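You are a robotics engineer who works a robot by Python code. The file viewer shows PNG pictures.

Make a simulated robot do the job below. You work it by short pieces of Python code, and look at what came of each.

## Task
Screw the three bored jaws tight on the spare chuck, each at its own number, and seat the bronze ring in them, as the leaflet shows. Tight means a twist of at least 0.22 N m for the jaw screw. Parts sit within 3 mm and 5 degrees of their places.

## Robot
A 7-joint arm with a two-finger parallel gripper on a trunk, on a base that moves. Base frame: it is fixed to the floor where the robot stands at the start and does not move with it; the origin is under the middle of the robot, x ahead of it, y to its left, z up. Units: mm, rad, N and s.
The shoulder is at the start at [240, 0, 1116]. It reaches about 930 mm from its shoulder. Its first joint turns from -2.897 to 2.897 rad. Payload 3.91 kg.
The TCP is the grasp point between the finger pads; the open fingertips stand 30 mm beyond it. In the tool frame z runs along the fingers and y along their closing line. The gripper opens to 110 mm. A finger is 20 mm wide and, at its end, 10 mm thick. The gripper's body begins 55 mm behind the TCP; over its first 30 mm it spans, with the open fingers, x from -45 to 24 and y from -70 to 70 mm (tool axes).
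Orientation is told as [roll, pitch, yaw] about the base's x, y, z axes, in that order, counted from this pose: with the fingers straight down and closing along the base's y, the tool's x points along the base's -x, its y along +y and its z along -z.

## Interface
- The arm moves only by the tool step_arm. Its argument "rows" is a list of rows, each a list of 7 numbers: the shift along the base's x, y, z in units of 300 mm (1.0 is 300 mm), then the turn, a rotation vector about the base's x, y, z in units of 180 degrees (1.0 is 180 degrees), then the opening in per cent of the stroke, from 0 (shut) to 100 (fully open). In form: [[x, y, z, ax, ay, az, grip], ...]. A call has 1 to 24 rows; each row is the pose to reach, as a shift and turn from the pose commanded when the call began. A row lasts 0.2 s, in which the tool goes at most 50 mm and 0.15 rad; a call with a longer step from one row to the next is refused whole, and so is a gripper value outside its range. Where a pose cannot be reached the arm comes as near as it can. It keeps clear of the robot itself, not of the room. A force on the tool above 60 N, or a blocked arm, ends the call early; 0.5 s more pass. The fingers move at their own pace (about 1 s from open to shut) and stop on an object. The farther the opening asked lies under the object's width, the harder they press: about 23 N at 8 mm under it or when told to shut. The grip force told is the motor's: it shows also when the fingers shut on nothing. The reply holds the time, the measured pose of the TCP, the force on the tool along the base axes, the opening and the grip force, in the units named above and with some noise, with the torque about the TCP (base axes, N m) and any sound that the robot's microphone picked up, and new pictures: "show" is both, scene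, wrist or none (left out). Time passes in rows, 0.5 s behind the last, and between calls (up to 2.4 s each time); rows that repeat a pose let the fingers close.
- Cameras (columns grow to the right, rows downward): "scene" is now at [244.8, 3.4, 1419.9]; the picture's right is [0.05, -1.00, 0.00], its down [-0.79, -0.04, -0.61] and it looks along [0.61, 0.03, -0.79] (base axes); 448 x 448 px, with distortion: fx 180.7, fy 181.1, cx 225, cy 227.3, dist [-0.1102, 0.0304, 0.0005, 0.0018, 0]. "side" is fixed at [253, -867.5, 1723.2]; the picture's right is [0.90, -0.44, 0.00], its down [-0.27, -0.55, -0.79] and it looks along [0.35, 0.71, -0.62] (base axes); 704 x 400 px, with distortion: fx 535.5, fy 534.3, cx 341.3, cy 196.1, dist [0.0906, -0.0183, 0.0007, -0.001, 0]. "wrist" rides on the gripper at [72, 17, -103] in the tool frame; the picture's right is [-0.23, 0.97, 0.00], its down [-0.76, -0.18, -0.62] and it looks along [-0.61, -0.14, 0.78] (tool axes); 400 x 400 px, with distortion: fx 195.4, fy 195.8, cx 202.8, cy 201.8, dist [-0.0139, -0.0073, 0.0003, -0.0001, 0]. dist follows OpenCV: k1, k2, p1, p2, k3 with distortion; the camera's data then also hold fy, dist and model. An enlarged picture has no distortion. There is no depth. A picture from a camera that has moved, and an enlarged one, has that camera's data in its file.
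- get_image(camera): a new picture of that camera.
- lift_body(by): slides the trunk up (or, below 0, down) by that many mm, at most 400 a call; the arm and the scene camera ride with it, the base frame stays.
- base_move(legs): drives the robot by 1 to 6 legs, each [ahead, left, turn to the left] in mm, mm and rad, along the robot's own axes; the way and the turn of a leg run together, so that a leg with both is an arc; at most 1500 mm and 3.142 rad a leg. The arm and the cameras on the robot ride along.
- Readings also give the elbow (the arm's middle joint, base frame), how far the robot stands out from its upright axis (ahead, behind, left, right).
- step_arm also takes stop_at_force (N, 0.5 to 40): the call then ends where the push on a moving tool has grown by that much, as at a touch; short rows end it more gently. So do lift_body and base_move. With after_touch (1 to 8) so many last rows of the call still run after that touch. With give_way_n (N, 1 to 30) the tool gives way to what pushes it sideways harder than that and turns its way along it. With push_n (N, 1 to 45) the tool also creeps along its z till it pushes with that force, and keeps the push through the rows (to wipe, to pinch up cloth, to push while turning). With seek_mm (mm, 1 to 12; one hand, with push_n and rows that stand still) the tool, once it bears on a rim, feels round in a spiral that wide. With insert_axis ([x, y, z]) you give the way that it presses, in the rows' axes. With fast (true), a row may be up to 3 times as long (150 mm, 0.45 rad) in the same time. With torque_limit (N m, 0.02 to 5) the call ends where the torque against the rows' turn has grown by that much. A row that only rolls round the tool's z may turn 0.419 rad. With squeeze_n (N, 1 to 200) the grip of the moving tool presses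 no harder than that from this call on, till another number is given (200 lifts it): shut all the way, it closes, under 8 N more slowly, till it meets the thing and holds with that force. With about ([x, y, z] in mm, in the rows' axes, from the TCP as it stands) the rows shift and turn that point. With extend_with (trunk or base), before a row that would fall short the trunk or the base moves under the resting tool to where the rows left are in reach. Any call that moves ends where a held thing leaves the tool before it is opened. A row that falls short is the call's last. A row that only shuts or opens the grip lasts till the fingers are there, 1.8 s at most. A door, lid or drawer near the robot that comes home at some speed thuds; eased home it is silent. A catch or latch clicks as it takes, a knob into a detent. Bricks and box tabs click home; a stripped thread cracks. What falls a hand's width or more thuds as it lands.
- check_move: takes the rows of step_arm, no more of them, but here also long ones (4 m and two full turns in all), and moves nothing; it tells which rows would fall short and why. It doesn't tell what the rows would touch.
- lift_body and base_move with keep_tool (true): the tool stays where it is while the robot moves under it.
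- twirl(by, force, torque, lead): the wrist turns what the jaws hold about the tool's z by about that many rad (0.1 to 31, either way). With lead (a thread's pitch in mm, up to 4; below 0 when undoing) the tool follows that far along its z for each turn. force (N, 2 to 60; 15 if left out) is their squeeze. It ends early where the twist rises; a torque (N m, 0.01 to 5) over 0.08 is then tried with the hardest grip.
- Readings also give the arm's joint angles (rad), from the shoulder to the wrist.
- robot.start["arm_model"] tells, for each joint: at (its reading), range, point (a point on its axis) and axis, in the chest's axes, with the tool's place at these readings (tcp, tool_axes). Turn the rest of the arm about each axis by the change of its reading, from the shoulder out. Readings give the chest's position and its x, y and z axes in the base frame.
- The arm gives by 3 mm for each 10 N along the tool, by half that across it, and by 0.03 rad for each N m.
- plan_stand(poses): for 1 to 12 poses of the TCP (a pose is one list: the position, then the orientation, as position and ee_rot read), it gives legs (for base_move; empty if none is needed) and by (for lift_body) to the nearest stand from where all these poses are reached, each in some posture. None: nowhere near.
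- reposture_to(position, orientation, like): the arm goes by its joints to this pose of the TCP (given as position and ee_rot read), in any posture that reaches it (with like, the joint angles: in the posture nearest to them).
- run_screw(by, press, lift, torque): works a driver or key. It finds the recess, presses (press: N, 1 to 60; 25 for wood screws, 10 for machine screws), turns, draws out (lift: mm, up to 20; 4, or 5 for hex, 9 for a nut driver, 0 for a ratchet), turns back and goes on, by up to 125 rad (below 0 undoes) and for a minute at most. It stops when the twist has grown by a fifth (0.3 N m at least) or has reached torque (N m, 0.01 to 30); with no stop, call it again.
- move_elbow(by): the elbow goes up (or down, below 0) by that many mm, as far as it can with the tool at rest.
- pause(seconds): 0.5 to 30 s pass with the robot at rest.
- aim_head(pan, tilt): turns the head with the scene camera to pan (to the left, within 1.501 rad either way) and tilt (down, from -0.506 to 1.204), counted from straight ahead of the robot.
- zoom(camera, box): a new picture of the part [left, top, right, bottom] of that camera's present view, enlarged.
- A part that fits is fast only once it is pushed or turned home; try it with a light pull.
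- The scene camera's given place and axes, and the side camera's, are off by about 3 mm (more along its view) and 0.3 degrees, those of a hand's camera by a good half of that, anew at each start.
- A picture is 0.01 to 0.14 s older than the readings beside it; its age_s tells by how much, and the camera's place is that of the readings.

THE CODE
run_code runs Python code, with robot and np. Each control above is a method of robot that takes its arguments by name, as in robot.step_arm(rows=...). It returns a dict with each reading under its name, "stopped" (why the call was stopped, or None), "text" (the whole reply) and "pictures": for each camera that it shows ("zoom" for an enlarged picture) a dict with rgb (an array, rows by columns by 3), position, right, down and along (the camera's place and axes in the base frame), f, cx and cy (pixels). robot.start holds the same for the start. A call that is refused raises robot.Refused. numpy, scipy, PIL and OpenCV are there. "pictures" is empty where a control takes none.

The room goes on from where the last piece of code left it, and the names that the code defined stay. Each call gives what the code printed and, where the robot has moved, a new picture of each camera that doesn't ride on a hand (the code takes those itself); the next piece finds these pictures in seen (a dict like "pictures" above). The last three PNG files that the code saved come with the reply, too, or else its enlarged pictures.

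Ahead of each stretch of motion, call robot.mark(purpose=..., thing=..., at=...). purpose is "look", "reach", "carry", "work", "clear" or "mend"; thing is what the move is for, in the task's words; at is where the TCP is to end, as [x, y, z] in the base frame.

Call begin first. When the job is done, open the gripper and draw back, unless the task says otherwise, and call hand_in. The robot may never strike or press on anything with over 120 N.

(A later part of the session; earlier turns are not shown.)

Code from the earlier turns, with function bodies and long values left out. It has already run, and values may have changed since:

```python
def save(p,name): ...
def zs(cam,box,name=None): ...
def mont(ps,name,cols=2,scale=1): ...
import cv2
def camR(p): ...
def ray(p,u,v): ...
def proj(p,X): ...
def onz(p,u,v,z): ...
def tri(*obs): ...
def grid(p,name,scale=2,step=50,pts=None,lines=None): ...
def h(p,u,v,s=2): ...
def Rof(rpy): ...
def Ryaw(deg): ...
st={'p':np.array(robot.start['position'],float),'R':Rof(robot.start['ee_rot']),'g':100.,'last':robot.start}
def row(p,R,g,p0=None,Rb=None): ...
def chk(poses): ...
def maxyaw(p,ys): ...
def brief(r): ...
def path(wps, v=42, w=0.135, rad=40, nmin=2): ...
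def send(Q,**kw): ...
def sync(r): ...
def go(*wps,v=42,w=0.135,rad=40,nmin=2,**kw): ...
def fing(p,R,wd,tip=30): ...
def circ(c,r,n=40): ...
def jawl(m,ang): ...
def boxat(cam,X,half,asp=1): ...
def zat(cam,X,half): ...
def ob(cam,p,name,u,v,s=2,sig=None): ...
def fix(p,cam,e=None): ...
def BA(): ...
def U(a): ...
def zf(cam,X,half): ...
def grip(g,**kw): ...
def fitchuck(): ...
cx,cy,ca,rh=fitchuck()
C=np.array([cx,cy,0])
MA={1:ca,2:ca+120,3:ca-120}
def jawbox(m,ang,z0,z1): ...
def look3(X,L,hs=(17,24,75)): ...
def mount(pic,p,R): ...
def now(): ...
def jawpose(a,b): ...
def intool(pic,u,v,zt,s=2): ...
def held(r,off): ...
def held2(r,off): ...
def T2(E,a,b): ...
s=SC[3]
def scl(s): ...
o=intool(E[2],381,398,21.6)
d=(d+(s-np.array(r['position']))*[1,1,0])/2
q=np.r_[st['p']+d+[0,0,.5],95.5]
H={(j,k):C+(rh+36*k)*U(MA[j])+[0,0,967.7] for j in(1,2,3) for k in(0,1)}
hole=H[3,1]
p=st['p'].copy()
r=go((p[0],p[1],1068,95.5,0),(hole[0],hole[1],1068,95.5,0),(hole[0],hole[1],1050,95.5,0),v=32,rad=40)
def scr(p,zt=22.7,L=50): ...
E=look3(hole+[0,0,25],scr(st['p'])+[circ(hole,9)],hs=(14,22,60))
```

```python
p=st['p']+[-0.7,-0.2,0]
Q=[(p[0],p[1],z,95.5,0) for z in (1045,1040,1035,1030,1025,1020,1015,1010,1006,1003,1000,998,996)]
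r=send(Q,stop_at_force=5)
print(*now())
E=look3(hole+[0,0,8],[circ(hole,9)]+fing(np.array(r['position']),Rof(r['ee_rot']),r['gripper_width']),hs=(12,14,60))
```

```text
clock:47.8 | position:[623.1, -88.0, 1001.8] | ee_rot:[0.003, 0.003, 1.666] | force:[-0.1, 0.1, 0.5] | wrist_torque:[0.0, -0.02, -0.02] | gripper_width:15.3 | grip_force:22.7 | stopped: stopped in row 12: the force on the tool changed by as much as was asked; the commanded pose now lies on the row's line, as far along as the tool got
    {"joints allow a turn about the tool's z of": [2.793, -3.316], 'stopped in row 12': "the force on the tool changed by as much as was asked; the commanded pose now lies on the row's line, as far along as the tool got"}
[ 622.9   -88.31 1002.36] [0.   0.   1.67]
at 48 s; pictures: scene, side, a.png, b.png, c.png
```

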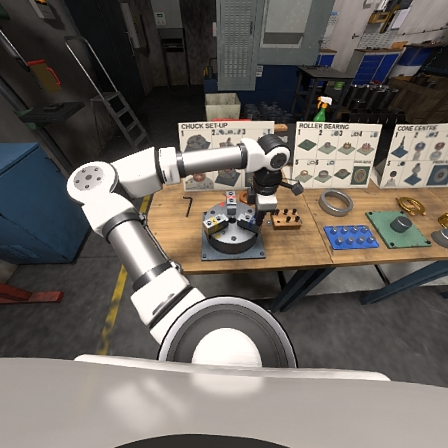

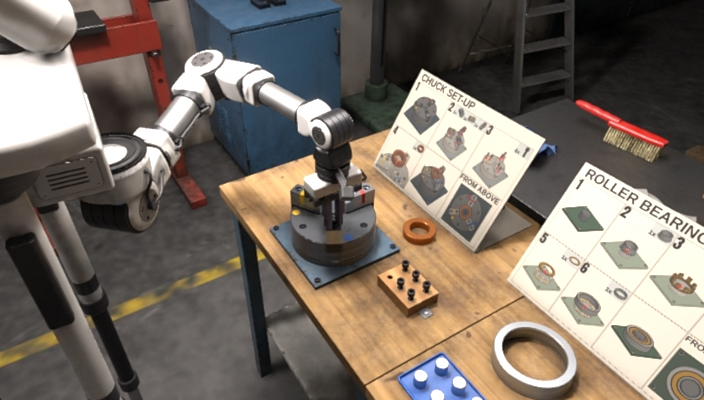

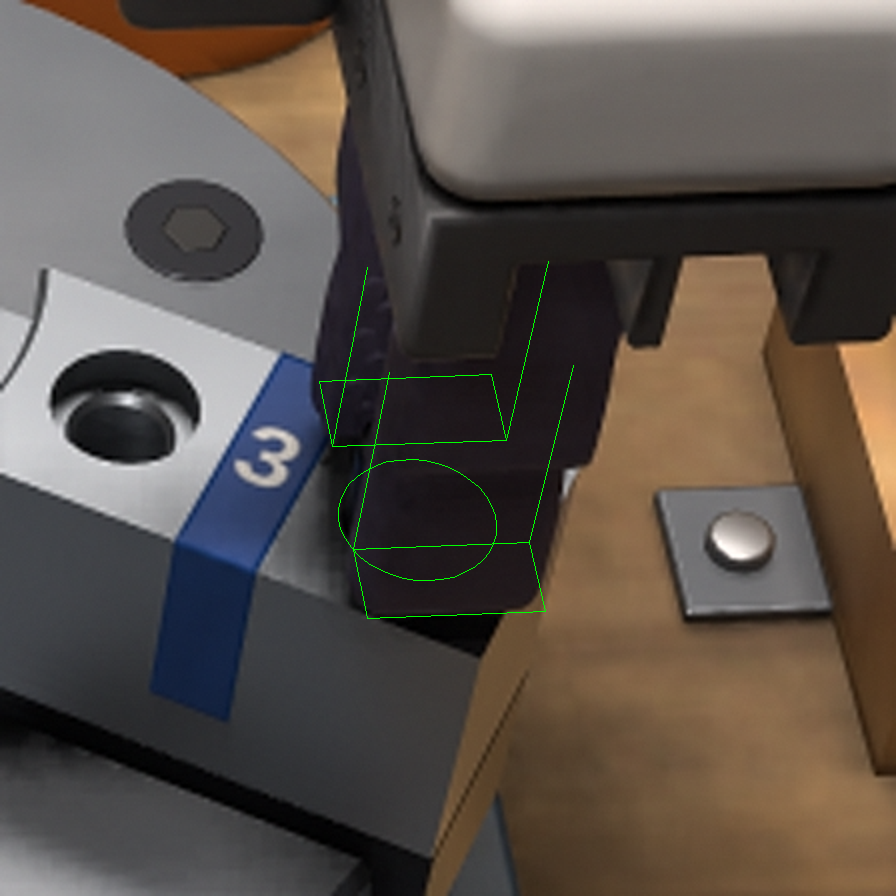

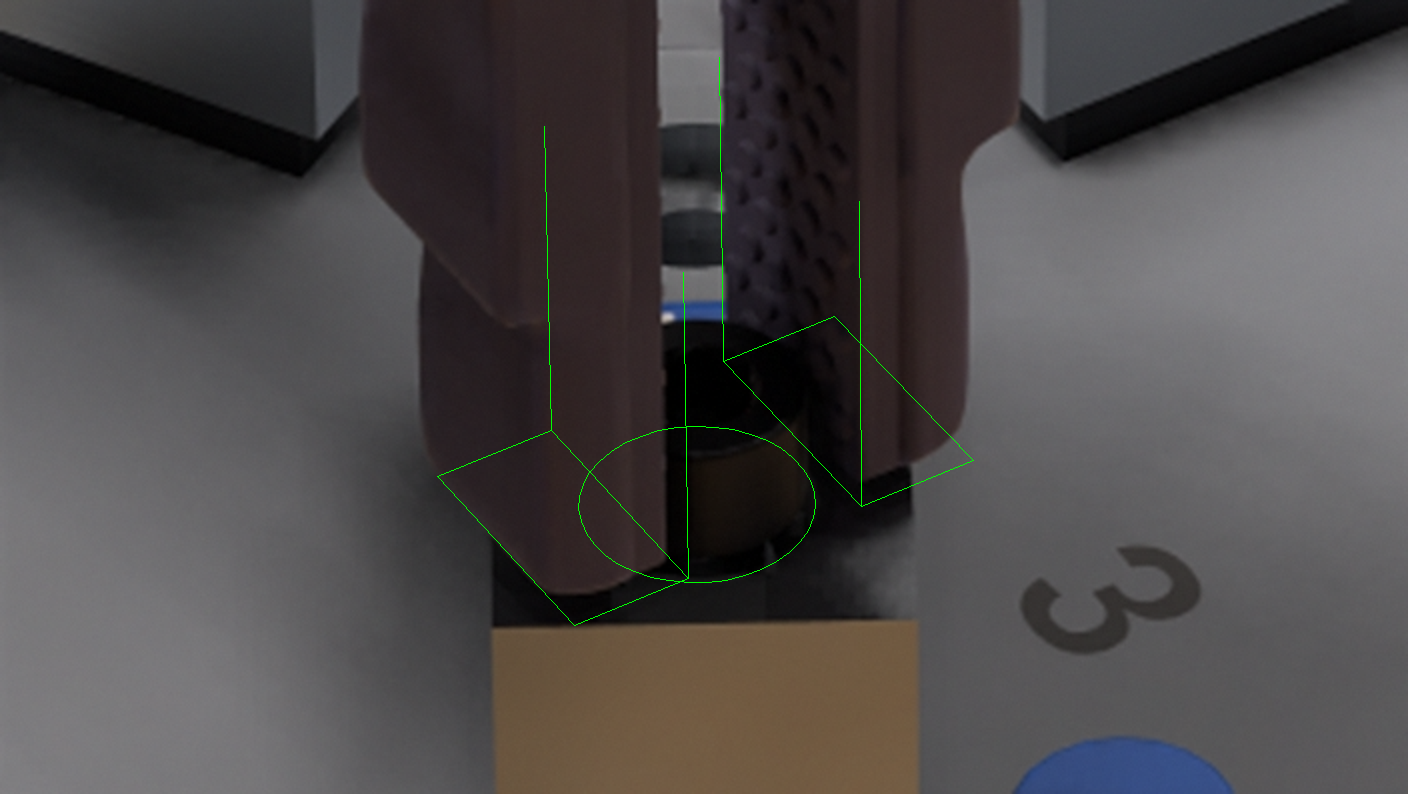

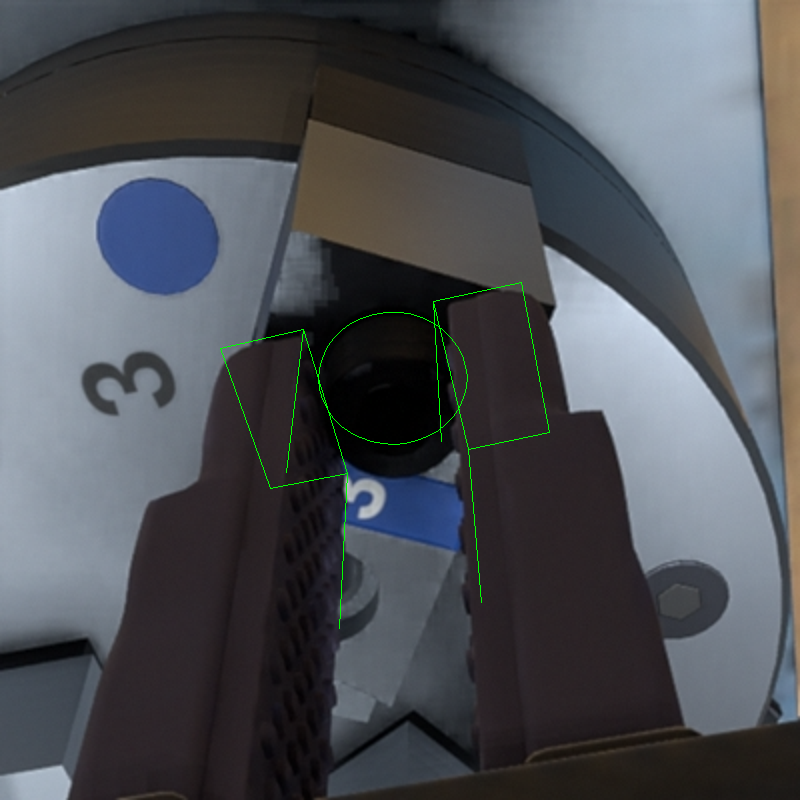

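```python
robot.mark(purpose='work',thing='jaw screw',at=[hole[0],hole[1],999])
def bright(p,g=.5):
    q=dict(p);q['rgb']=(255*(p['rgb']/255.)**g).astype(np.uint8);return q
Eb=E
r=robot.twirl(by=12.5,force=15,lead=1.5);st['last']=r;brief(r);print(r['text'][:600])
print(*now())
E=[zat('scene',hole+[0,0,8],12),zat('side',hole+[0,0,8],14),zat('wrist',hole+[0,0,8],60)]
L=[circ(hole+[0,0,9],8)]+fing(np.array(r['position']),Rof(r['ee_rot']),r['gripper_width'])
for p_,c_,n_ in zip(E,('scene','side','wrist'),'abc'): grid(bright(fix(p_,c_)),n_+'.png',2,lines=L)
```

```text
clock:92.7 | position:[623.8, -86.0, 1000.1] | ee_rot:[-0.004, -0.01, 1.73] | force:[0.0, 0.3, 0.5] | wrist_torque:[-0.02, 0.0, 0.01] | gripper_width:25.5 | grip_force:0.0 | stopped: None
    {'mean force': [0.24, -0.03, 0.07], 'fingers rolled': 12.497, 'strokes': 6}
clock: 92.7
position: [623.8, -86.0, 1000.1]
ee_rot: [-0.004, -0.01, 1.73]
force: [0.0, 0.3, 0.5]
mean force: [0.24, -0.03, 0.07]
wrist_torque: [-0.02, 0.0, 0.01]
gripper_width: 25.5
grip_force: 0.0
joint angles: [-0.89, 1.874, 1.463, 2.152, 1.264, 1.501, 0.145]
elbow: [482.5, 245.6, 1221.5]
trunk travel left (down, up): [-626.0, 56.0]
robot x, y, heading: [-0.5, -0.8, -0.002]
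stands out: [682.0, 340.0, 340.0, 340.0]
chest position: [139.8, 0.8, 1111.4]
chest axes: [[1.0, 0.0, 0.0], [0.0, 1.0, 0.0], [0.0, 0.0, 1.0]]
head pan, tilt: [0.045, 0.913]
fingers rolled: 12.497
strokes: 6
[622.56 -89.12 999.17] [-0.   -0.01  1.73]
at 93 s; pictures: scene, side, a.png, b.png, c.png
```

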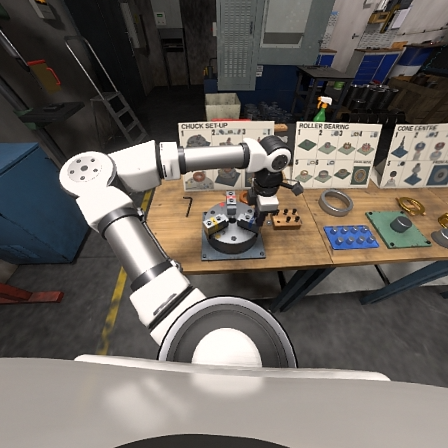

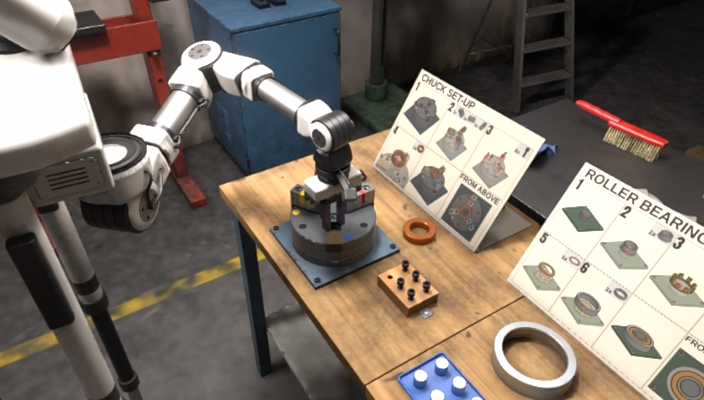

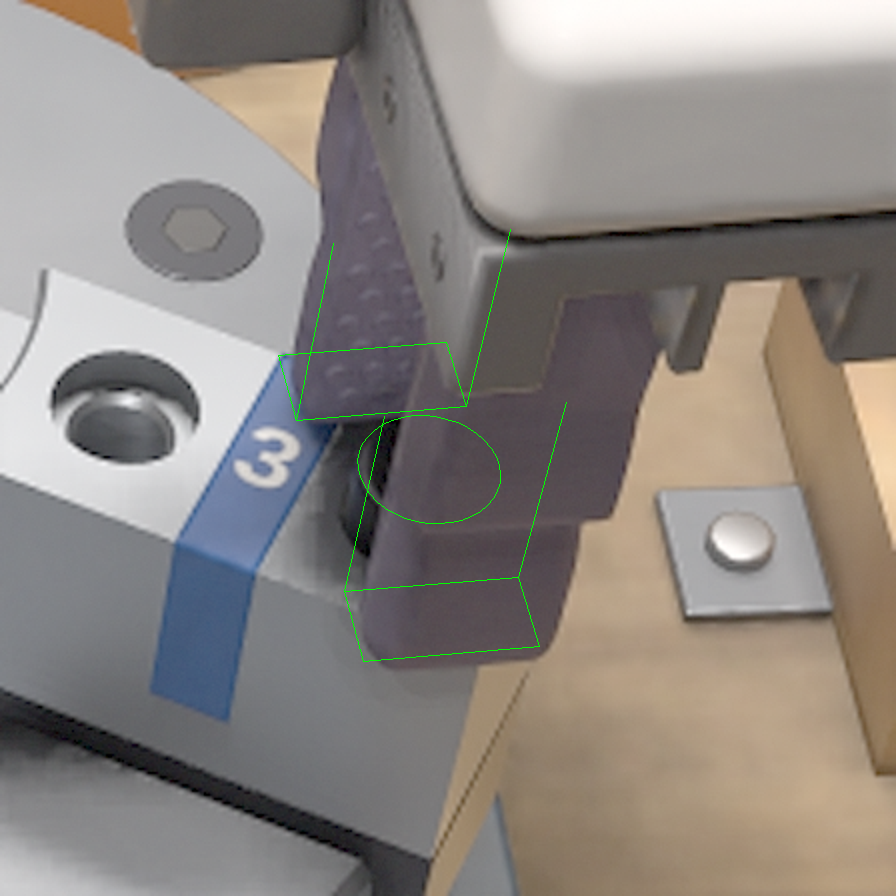

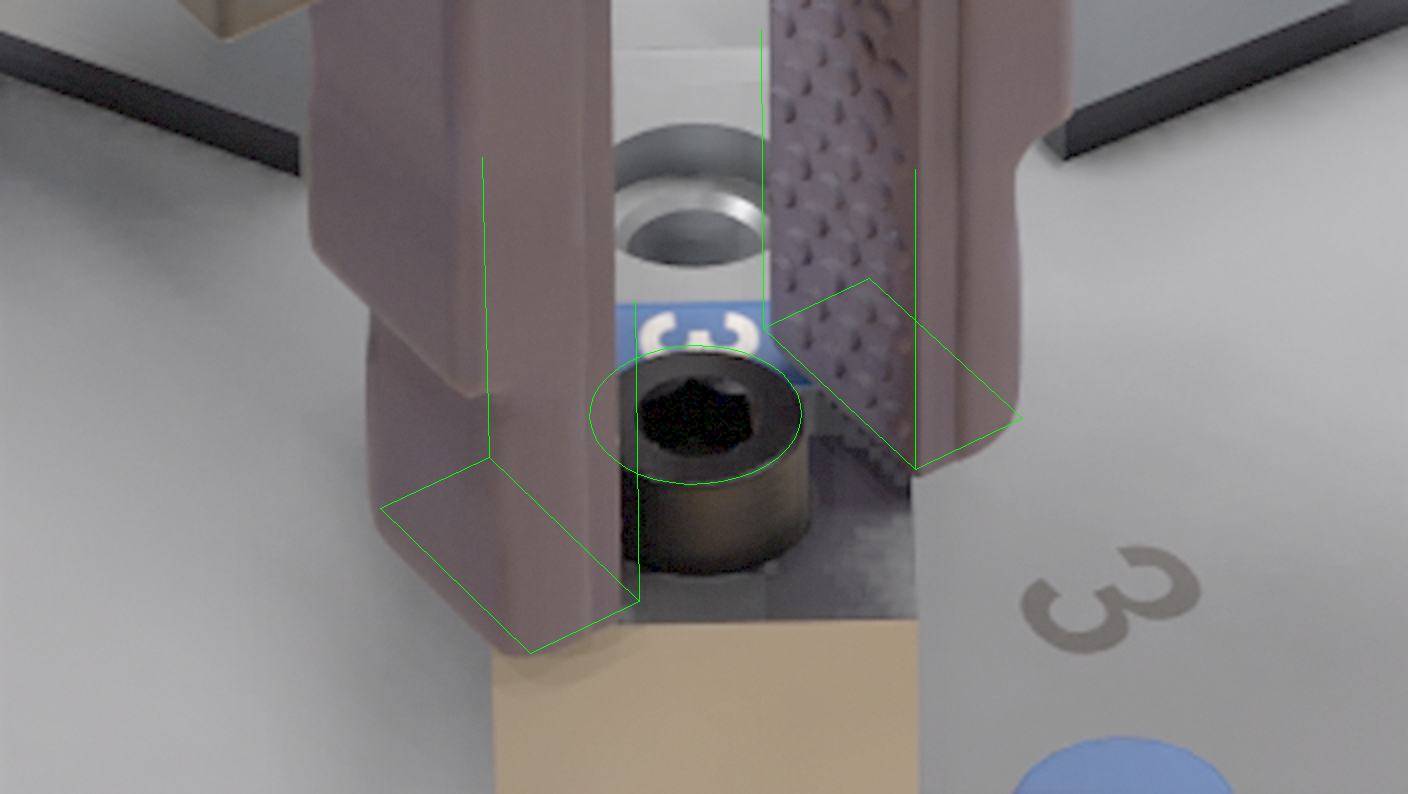

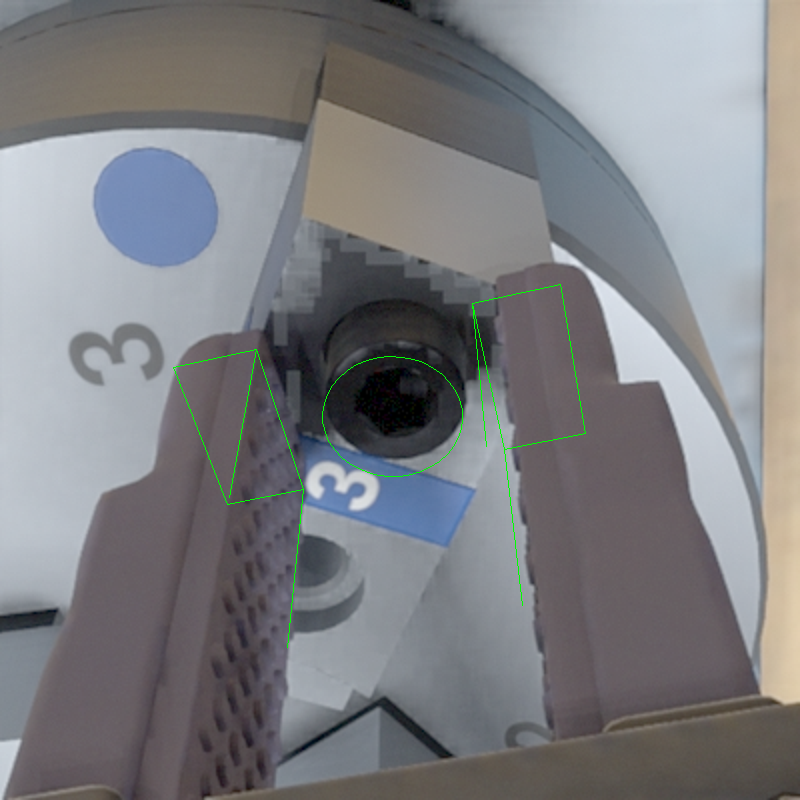

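```python
robot.mark(purpose='work',thing='jaw screw',at=[hole[0],hole[1],999])
r=robot.twirl(by=24,force=15,lead=0.2,torque=0.32);st['last']=r;brief(r)
print(*now())
def lookhead(hole,r,dz=5):
    E=[zat('scene',hole+[0,0,8],12),zat('side',hole+[0,0,8],14),zat('wrist',hole+[0,0,8],60)]
    L=[circ(hole+[0,0,dz],8)]+fing(np.array(r['position']),Rof(r['ee_rot']),r['gripper_width'])
    for p_,c_,n_ in zip(E,('scene','side','wrist'),'abc'): grid(bright(fix(p_,c_)),n_+'.png',2,lines=L)
    return E
E=lookhead(hole,r)
```

```text
clock:159.5 | position:[624.6, -87.2, 999.5] | ee_rot:[0.007, 0.007, -0.726] | force:[1.1, 0.5, 0.0] | wrist_torque:[0.02, 0.0, -0.03] | gripper_width:26.4 | grip_force:0.1 | stopped: None
    {'mean force': [-0.43, -0.65, 0.19], 'fingers rolled': 21.293, 'strokes': 8}
[622.   -87.76 999.95] [ 0.01  0.   -0.73]
at 160 s; pictures: scene, side, a.png, b.png, c.png
```

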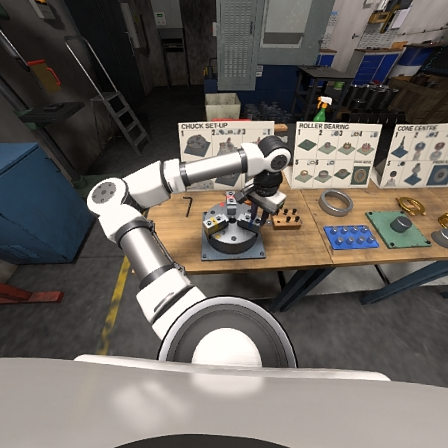

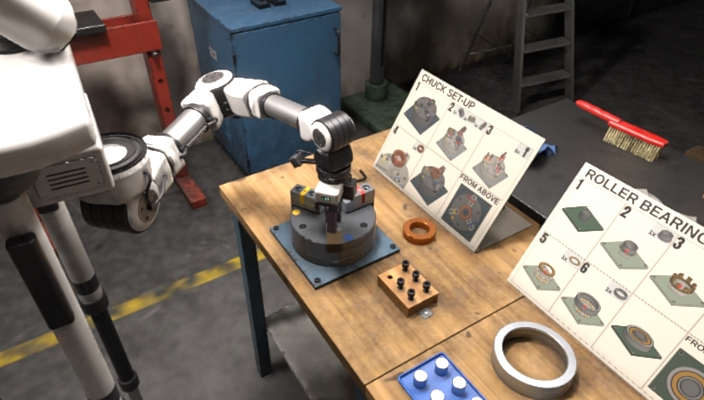

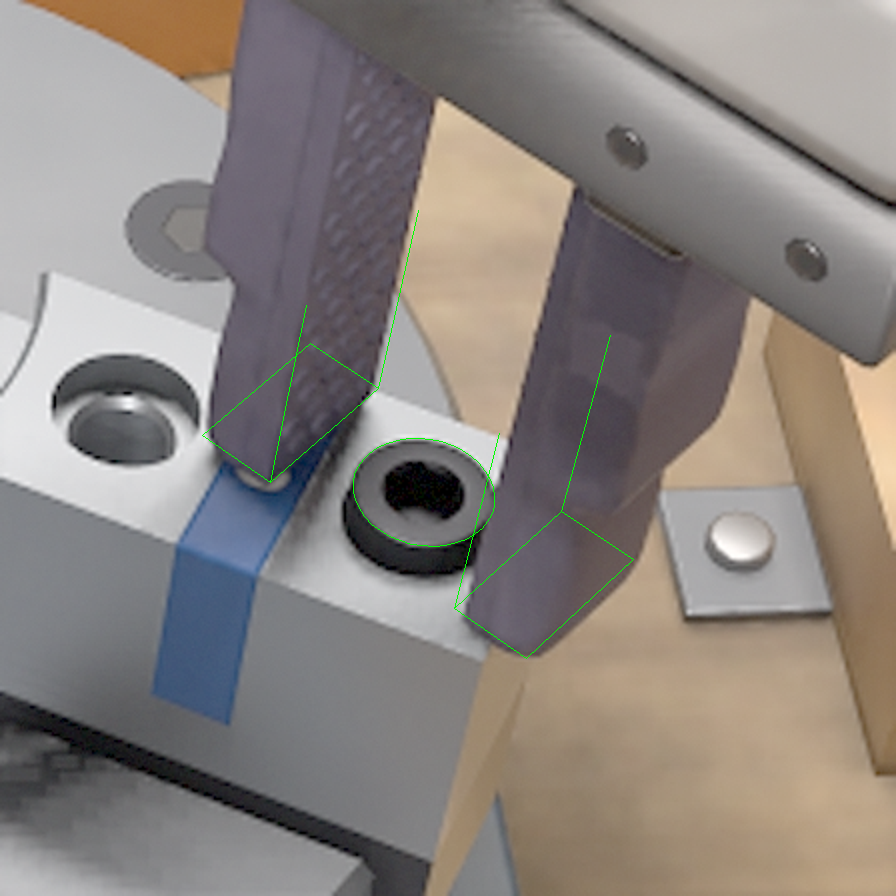

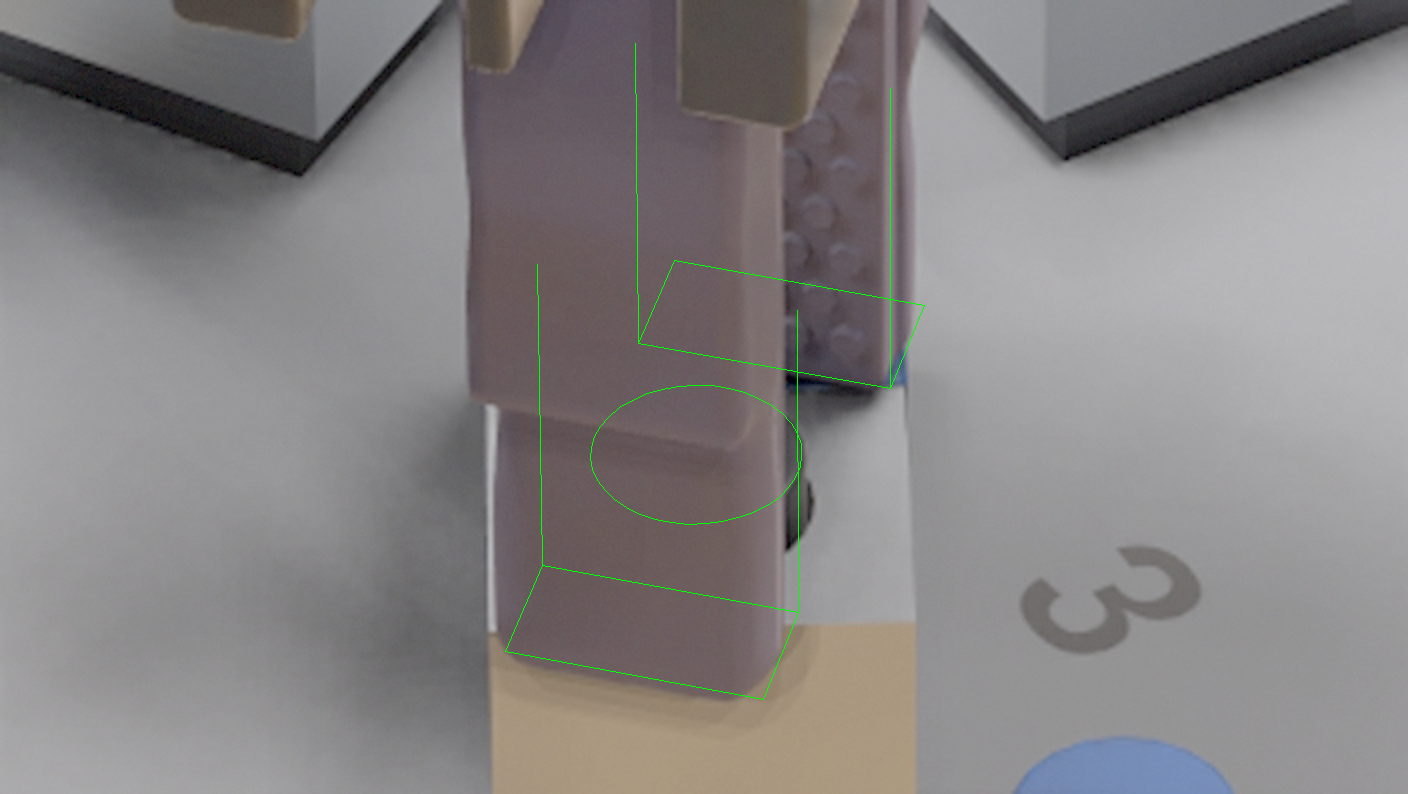

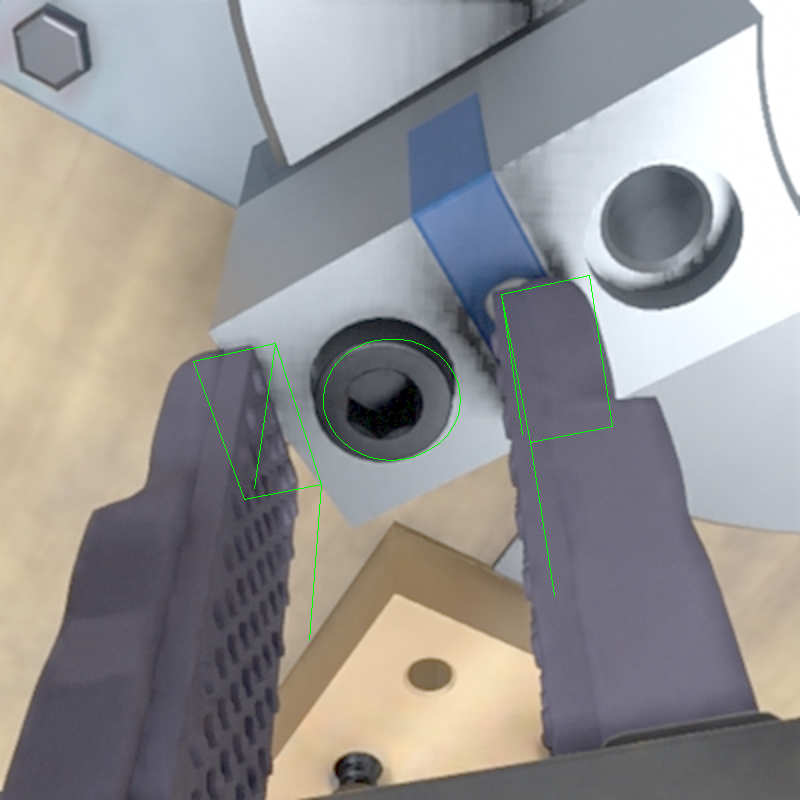

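```python
print(r['text']);print([k for k in r.keys()])
```

```text
clock: 159.5
position: [624.6, -87.2, 999.5]
ee_rot: [0.007, 0.007, -0.726]
force: [1.1, 0.5, 0.0]
mean force: [-0.43, -0.65, 0.19]
wrist_torque: [0.02, 0.0, -0.03]
gripper_width: 26.4
grip_force: 0.1
joint angles: [-0.853, 1.665, 1.358, 2.149, 1.377, 1.705, 2.55]
elbow: [499.6, 247.0, 1155.1]
trunk travel left (down, up): [-626.0, 56.0]
robot x, y, heading: [-0.5, -0.8, -0.002]
stands out: [679.0, 340.0, 340.0, 340.0]
chest position: [139.8, 0.8, 1111.4]
chest axes: [[1.0, 0.0, 0.0], [0.0, 1.0, 0.0], [0.0, 0.0, 1.0]]
head pan, tilt: [0.045, 0.913]
fingers rolled: 21.293
strokes: 8
['stopped', 'text', 'clock', 'position', 'ee_rot', 'force', 'mean force', 'wrist_torque', 'gripper_width', 'grip_force', 'joint angles', 'elbow', 'trunk travel left (down, up)', 'robot x, y, heading', 'stands out', 'chest position', 'chest axes', 'head pan, tilt', 'fingers rolled', 'strokes', 'pictures']
at 160 s; pictures: none, as the robot has not moved
```

```python
st['p']=np.array([hole[0],hole[1],999.3]);st['yaw']=np.degrees(r['ee_rot'][2]);st['g']=24
robot.mark(purpose='work',thing='jaw screw',at=[hole[0],hole[1],999])
r=grip(0,squeeze_n=200)
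p=st['p'].copy();y=st['yaw']
r=send([np.r_[p,y-d,0] for d in (2,4,6,8,10,12,14,16)],torque_limit=0.3)
print(r['joint angles'])
E=lookhead(hole,r)
```

```text
clock:160.3 | position:[623.6, -87.0, 997.8] | ee_rot:[0.005, 0.006, -0.727] | force:[0.7, -3.5, 0.2] | wrist_torque:[-0.07, 0.02, -0.02] | gripper_width:15.2 | grip_force:23.0 | stopped: None
    {'mean force': [-0.41, -0.49, 0.56], "joints allow a turn about the tool's z of": [0.349, -5.585]}
clock:162.4 | position:[622.5, -87.4, 997.9] | ee_rot:[0.007, 0.003, -1.005] | force:[-1.0, -3.0, 0.1] | wrist_torque:[-0.05, 0.01, -0.02] | gripper_width:13.5 | grip_force:23.1 | stopped: None
    {"joints allow a turn about the tool's z of": [0.175, -5.934]}
[-0.853, 1.644, 1.347, 2.155, 1.391, 1.721, 2.824]
at 162 s; pictures: scene, side, a.png, b.png, c.png
```

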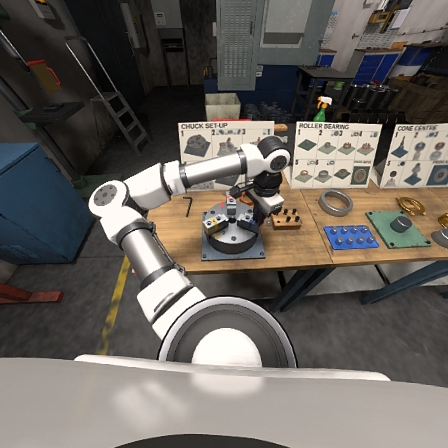

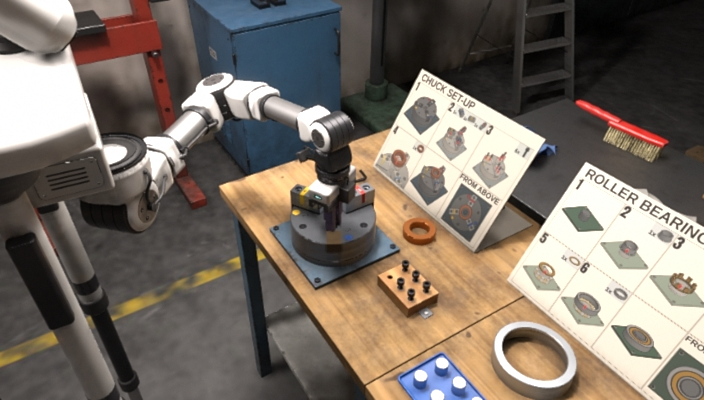

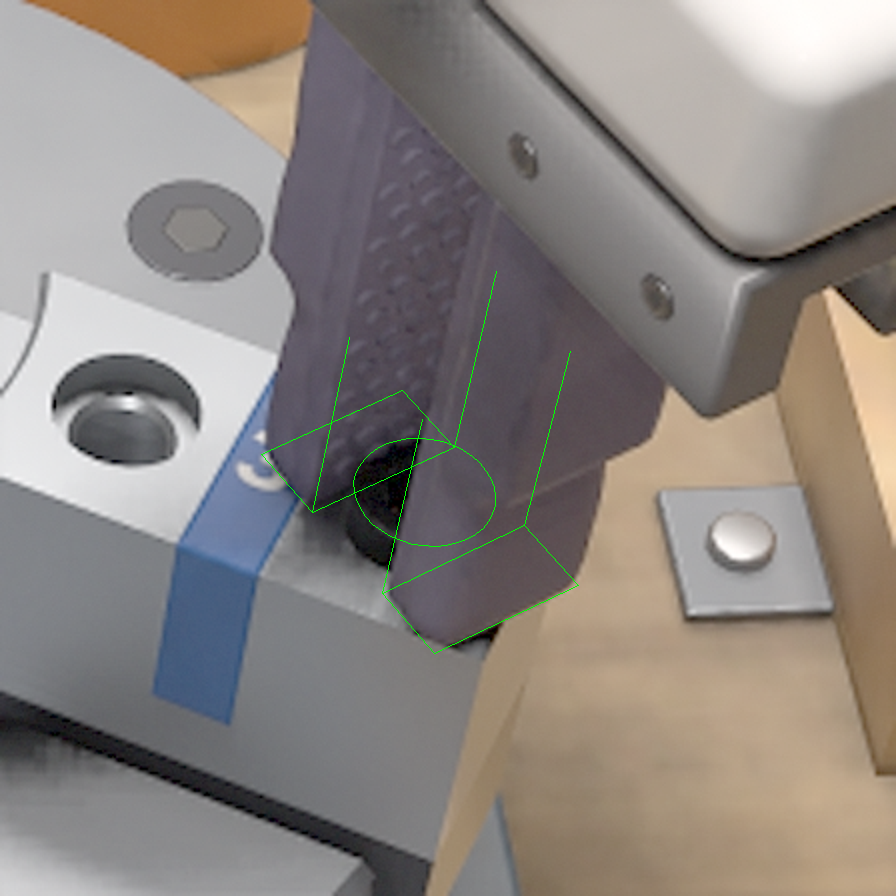

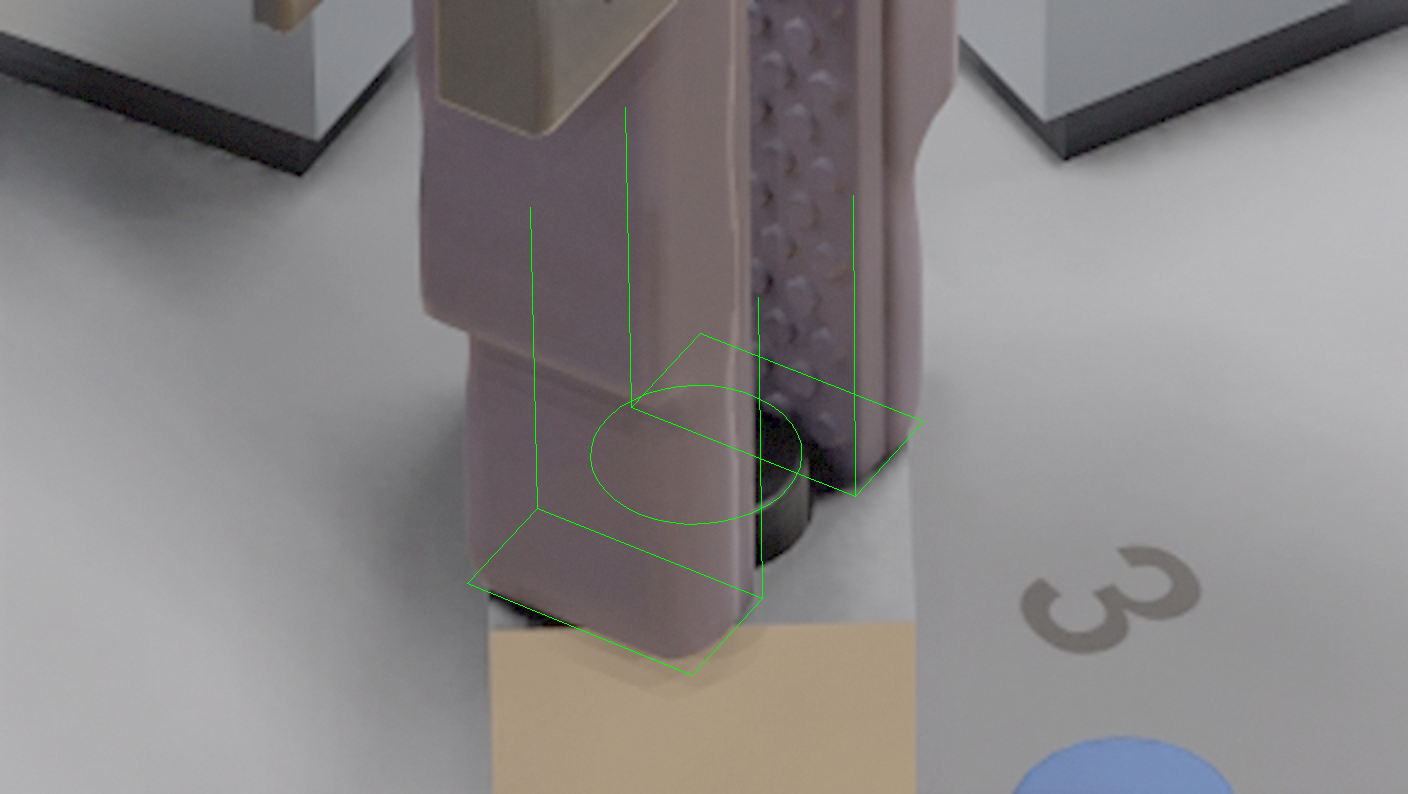

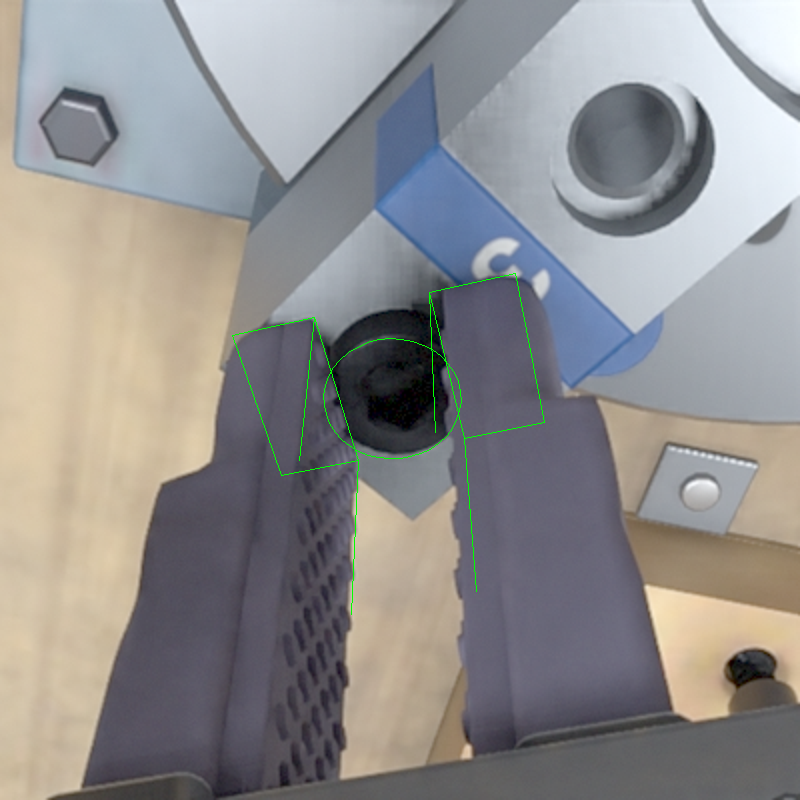

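```python
def topview(pic,cam,c,z,half=12,n=480,g=.45):
    xs=np.linspace(-half,half,n);X,Y=np.meshgrid(xs,xs)
    Pw=np.c_[c[0]-Y.ravel(),c[1]-X.ravel(),np.full(n*n,z)]   # up = +x, right = -y
    uv=proj(fix(pic,cam),Pw).astype(np.float32).reshape(n,n,2)
    im=cv2.remap(pic['rgb'],uv[...,0],uv[...,1],cv2.INTER_CUBIC)
    return {'rgb':(255*(im/255.)**g).astype(np.uint8)}
def avgz(cam,X,half,n=4):
    b=boxat(cam,X,half);ps=[zs(cam,b) for _ in range(n)]
    q=dict(ps[0]);q['rgb']=np.mean([p['rgb'] for p in ps],axis=0).astype(np.uint8);return q
Hx1=avgz('wrist',hole+[0,0,5],30);Hs=avgz('scene',hole+[0,0,5],8)
mont([topview(Hx1,'wrist',hole,972.7,g=.35),topview(Hs,'scene',hole,972.7,g=.35)],'a.png',scale=1.3)
```

```text
at 162 s; pictures: a.png
```

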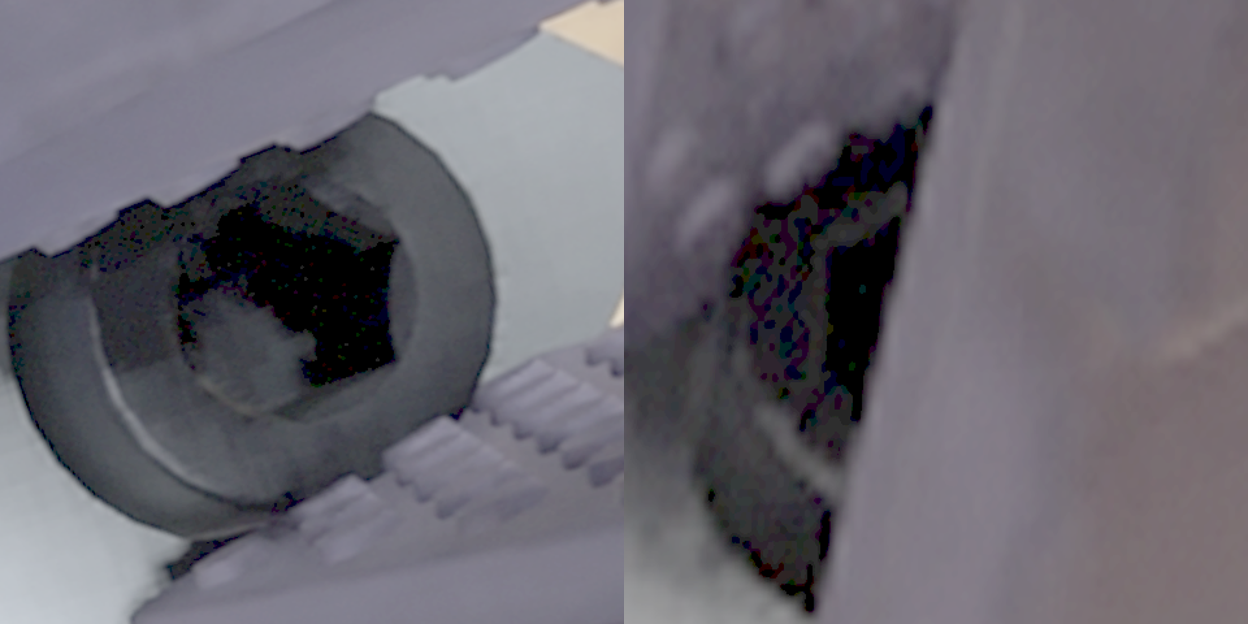

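```python
p=st['p'].copy();y=st['yaw']
r=grip(24)
Hx2=avgz('wrist',hole+[0,0,5],30)
r=send([np.r_[p,yy,24] for yy in np.linspace(y,50,6)[1:]]+[np.r_[p,50,24]])
Hx3=avgz('wrist',hole+[0,0,5],30)
r=grip(0)
r=send([np.r_[p,50-d,0] for d in (7,14,21,28,35,42)],torque_limit=0.26)
Hx4=avgz('wrist',hole+[0,0,5],30)
mont([topview(q,'wrist',hole,972.7,g=.35) for q in (Hx1,Hx2,Hx3,Hx4)],'a.png',scale=1)
```

```text
clock:163.2 | position:[622.7, -87.3, 998.5] | ee_rot:[0.007, 0.004, -1.005] | force:[0.3, -0.2, 0.3] | wrist_torque:[0.02, 0.0, 0.04] | gripper_width:26.8 | grip_force:0.1 | stopped: None
    {'mean force': [-0.18, -0.58, -0.28], "joints allow a turn about the tool's z of": [0.175, -5.934]}
clock:164.8 | position:[622.8, -87.0, 998.2] | ee_rot:[0.005, 0.005, 0.88] | force:[-0.8, 0.5, 0.2] | wrist_torque:[0.01, 0.0, -0.01] | gripper_width:26.8 | grip_force:0.0 | stopped: None
    {"joints allow a turn about the tool's z of": [2.094, -4.014]}
clock:165.8 | position:[622.6, -87.2, 998.3] | ee_rot:[0.008, 0.003, 0.881] | force:[-1.3, 0.6, 0.9] | wrist_torque:[0.02, -0.01, 0.07] | gripper_width:14.6 | grip_force:23.0 | stopped: None
    {'mean force': [-0.17, 0.05, 0.27], "joints allow a turn about the tool's z of": [2.094, -4.014]}
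clock:167.8 | position:[623.6, -86.8, 999.2] | ee_rot:[0.006, 0.001, 0.14] | force:[0.3, -0.1, -0.5] | wrist_torque:[-0.01, -0.02, -0.07] | gripper_width:14.5 | grip_force:23.0 | stopped: None
    {"joints allow a turn about the tool's z of": [1.222, -4.712]}
at 168 s; pictures: scene, side, a.png
```

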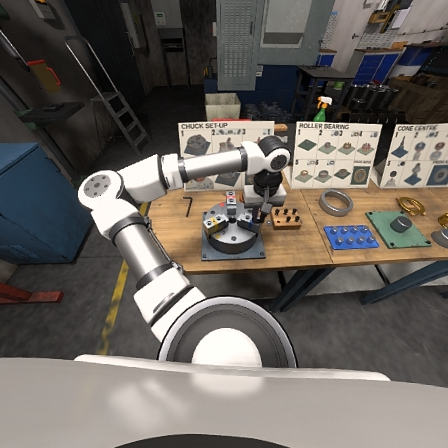

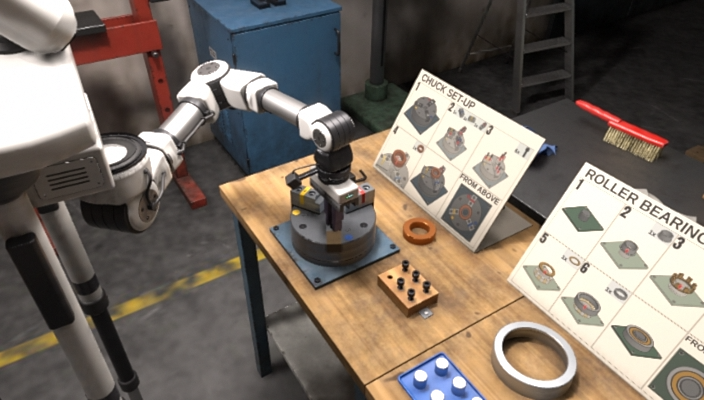

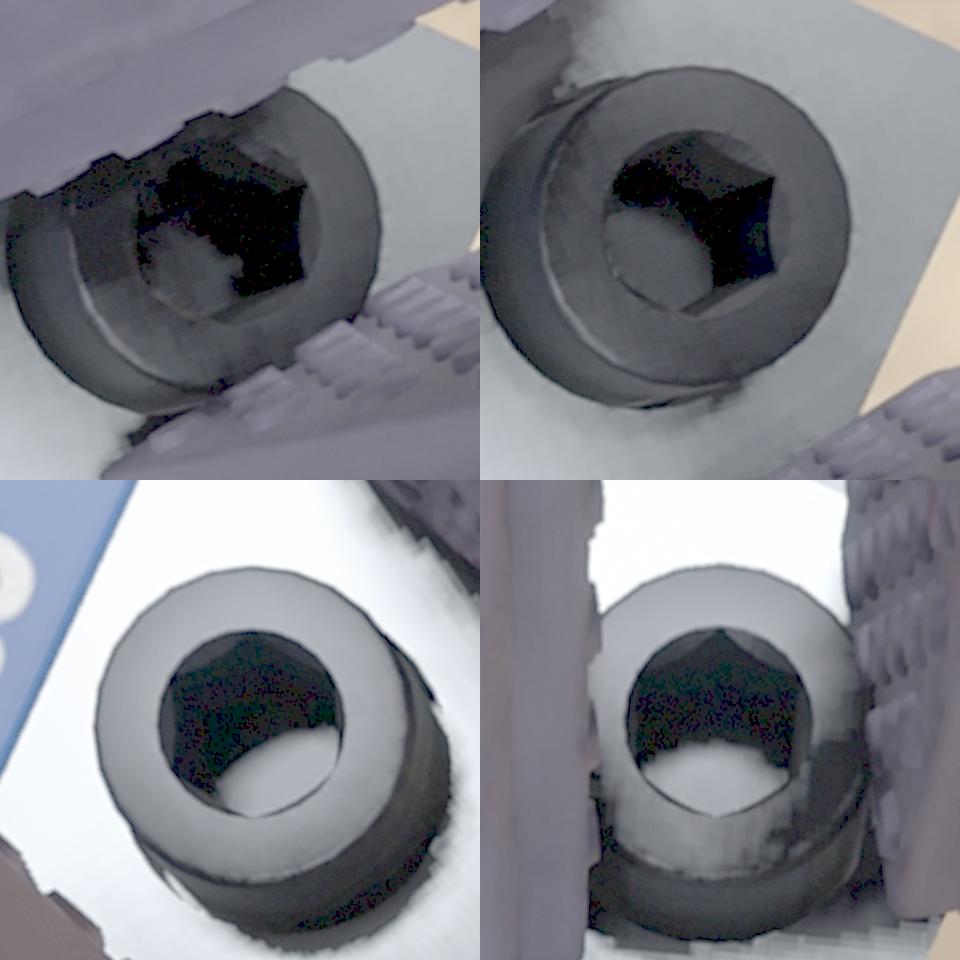

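```python
p=st['p'].copy();y=st['yaw']
r=send([np.r_[p,y-d,0] for d in (8,16,24)],torque_limit=0.22)
```

```text
clock:168.8 | position:[623.4, -86.8, 999.2] | ee_rot:[0.001, 0.005, -0.1] | force:[-0.7, -0.8, 0.1] | wrist_torque:[0.0, -0.02, 0.14] | gripper_width:13.3 | grip_force:23.8 | stopped: stopped in row 3: the torque grew by the amount asked; the commanded pose is now the measured one
    {"joints allow a turn about the tool's z of": [1.047, -5.061], 'stopped in row 3': 'the torque grew by the amount asked; the commanded pose is now the measured one'}
at 169 s; pictures: scene, side
```

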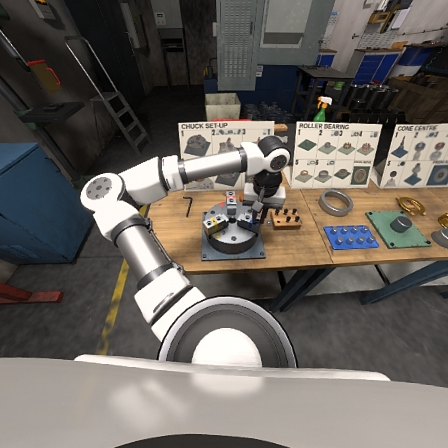

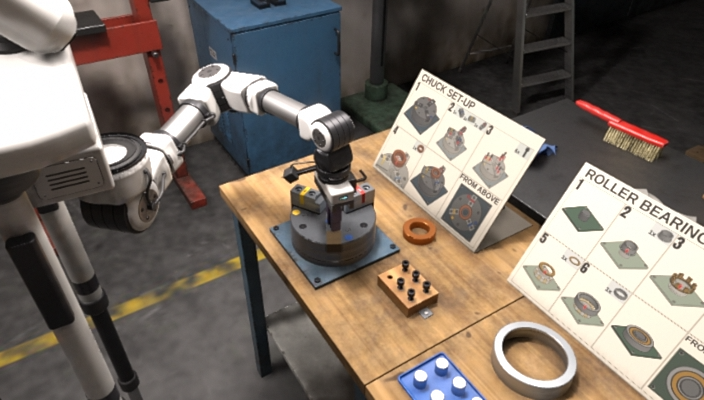

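```python
p=st['p'].copy();y=st['yaw']
r=grip(22)
r=send([np.r_[p,y,0]]*4+[np.r_[p,y-d,0] for d in (8,16,24,32,40)],torque_limit=0.25)
Hx5=avgz('wrist',hole+[0,0,5],30)
mont([topview(q,'wrist',hole,972.7,g=.35) for q in (Hx4,Hx5)],'a.png',scale=1)
```

```text
clock:169.6 | position:[623.4, -86.9, 999.2] | ee_rot:[0.001, 0.005, -0.098] | force:[0.6, 0.1, 0.4] | wrist_torque:[0.0, -0.03, 0.0] | gripper_width:24.9 | grip_force:0.1 | stopped: None
    {'mean force': [-0.16, 0.19, 0.11], "joints allow a turn about the tool's z of": [1.047, -5.061]}
clock:172.5 | position:[623.5, -87.3, 999.0] | ee_rot:[0.0, 0.004, -0.802] | force:[-2.9, -2.7, -0.1] | wrist_torque:[-0.06, 0.07, -0.01] | gripper_width:14.7 | grip_force:22.9 | stopped: None
    {"joints allow a turn about the tool's z of": [0.349, -5.76]}
at 173 s; pictures: scene, side, a.png
```

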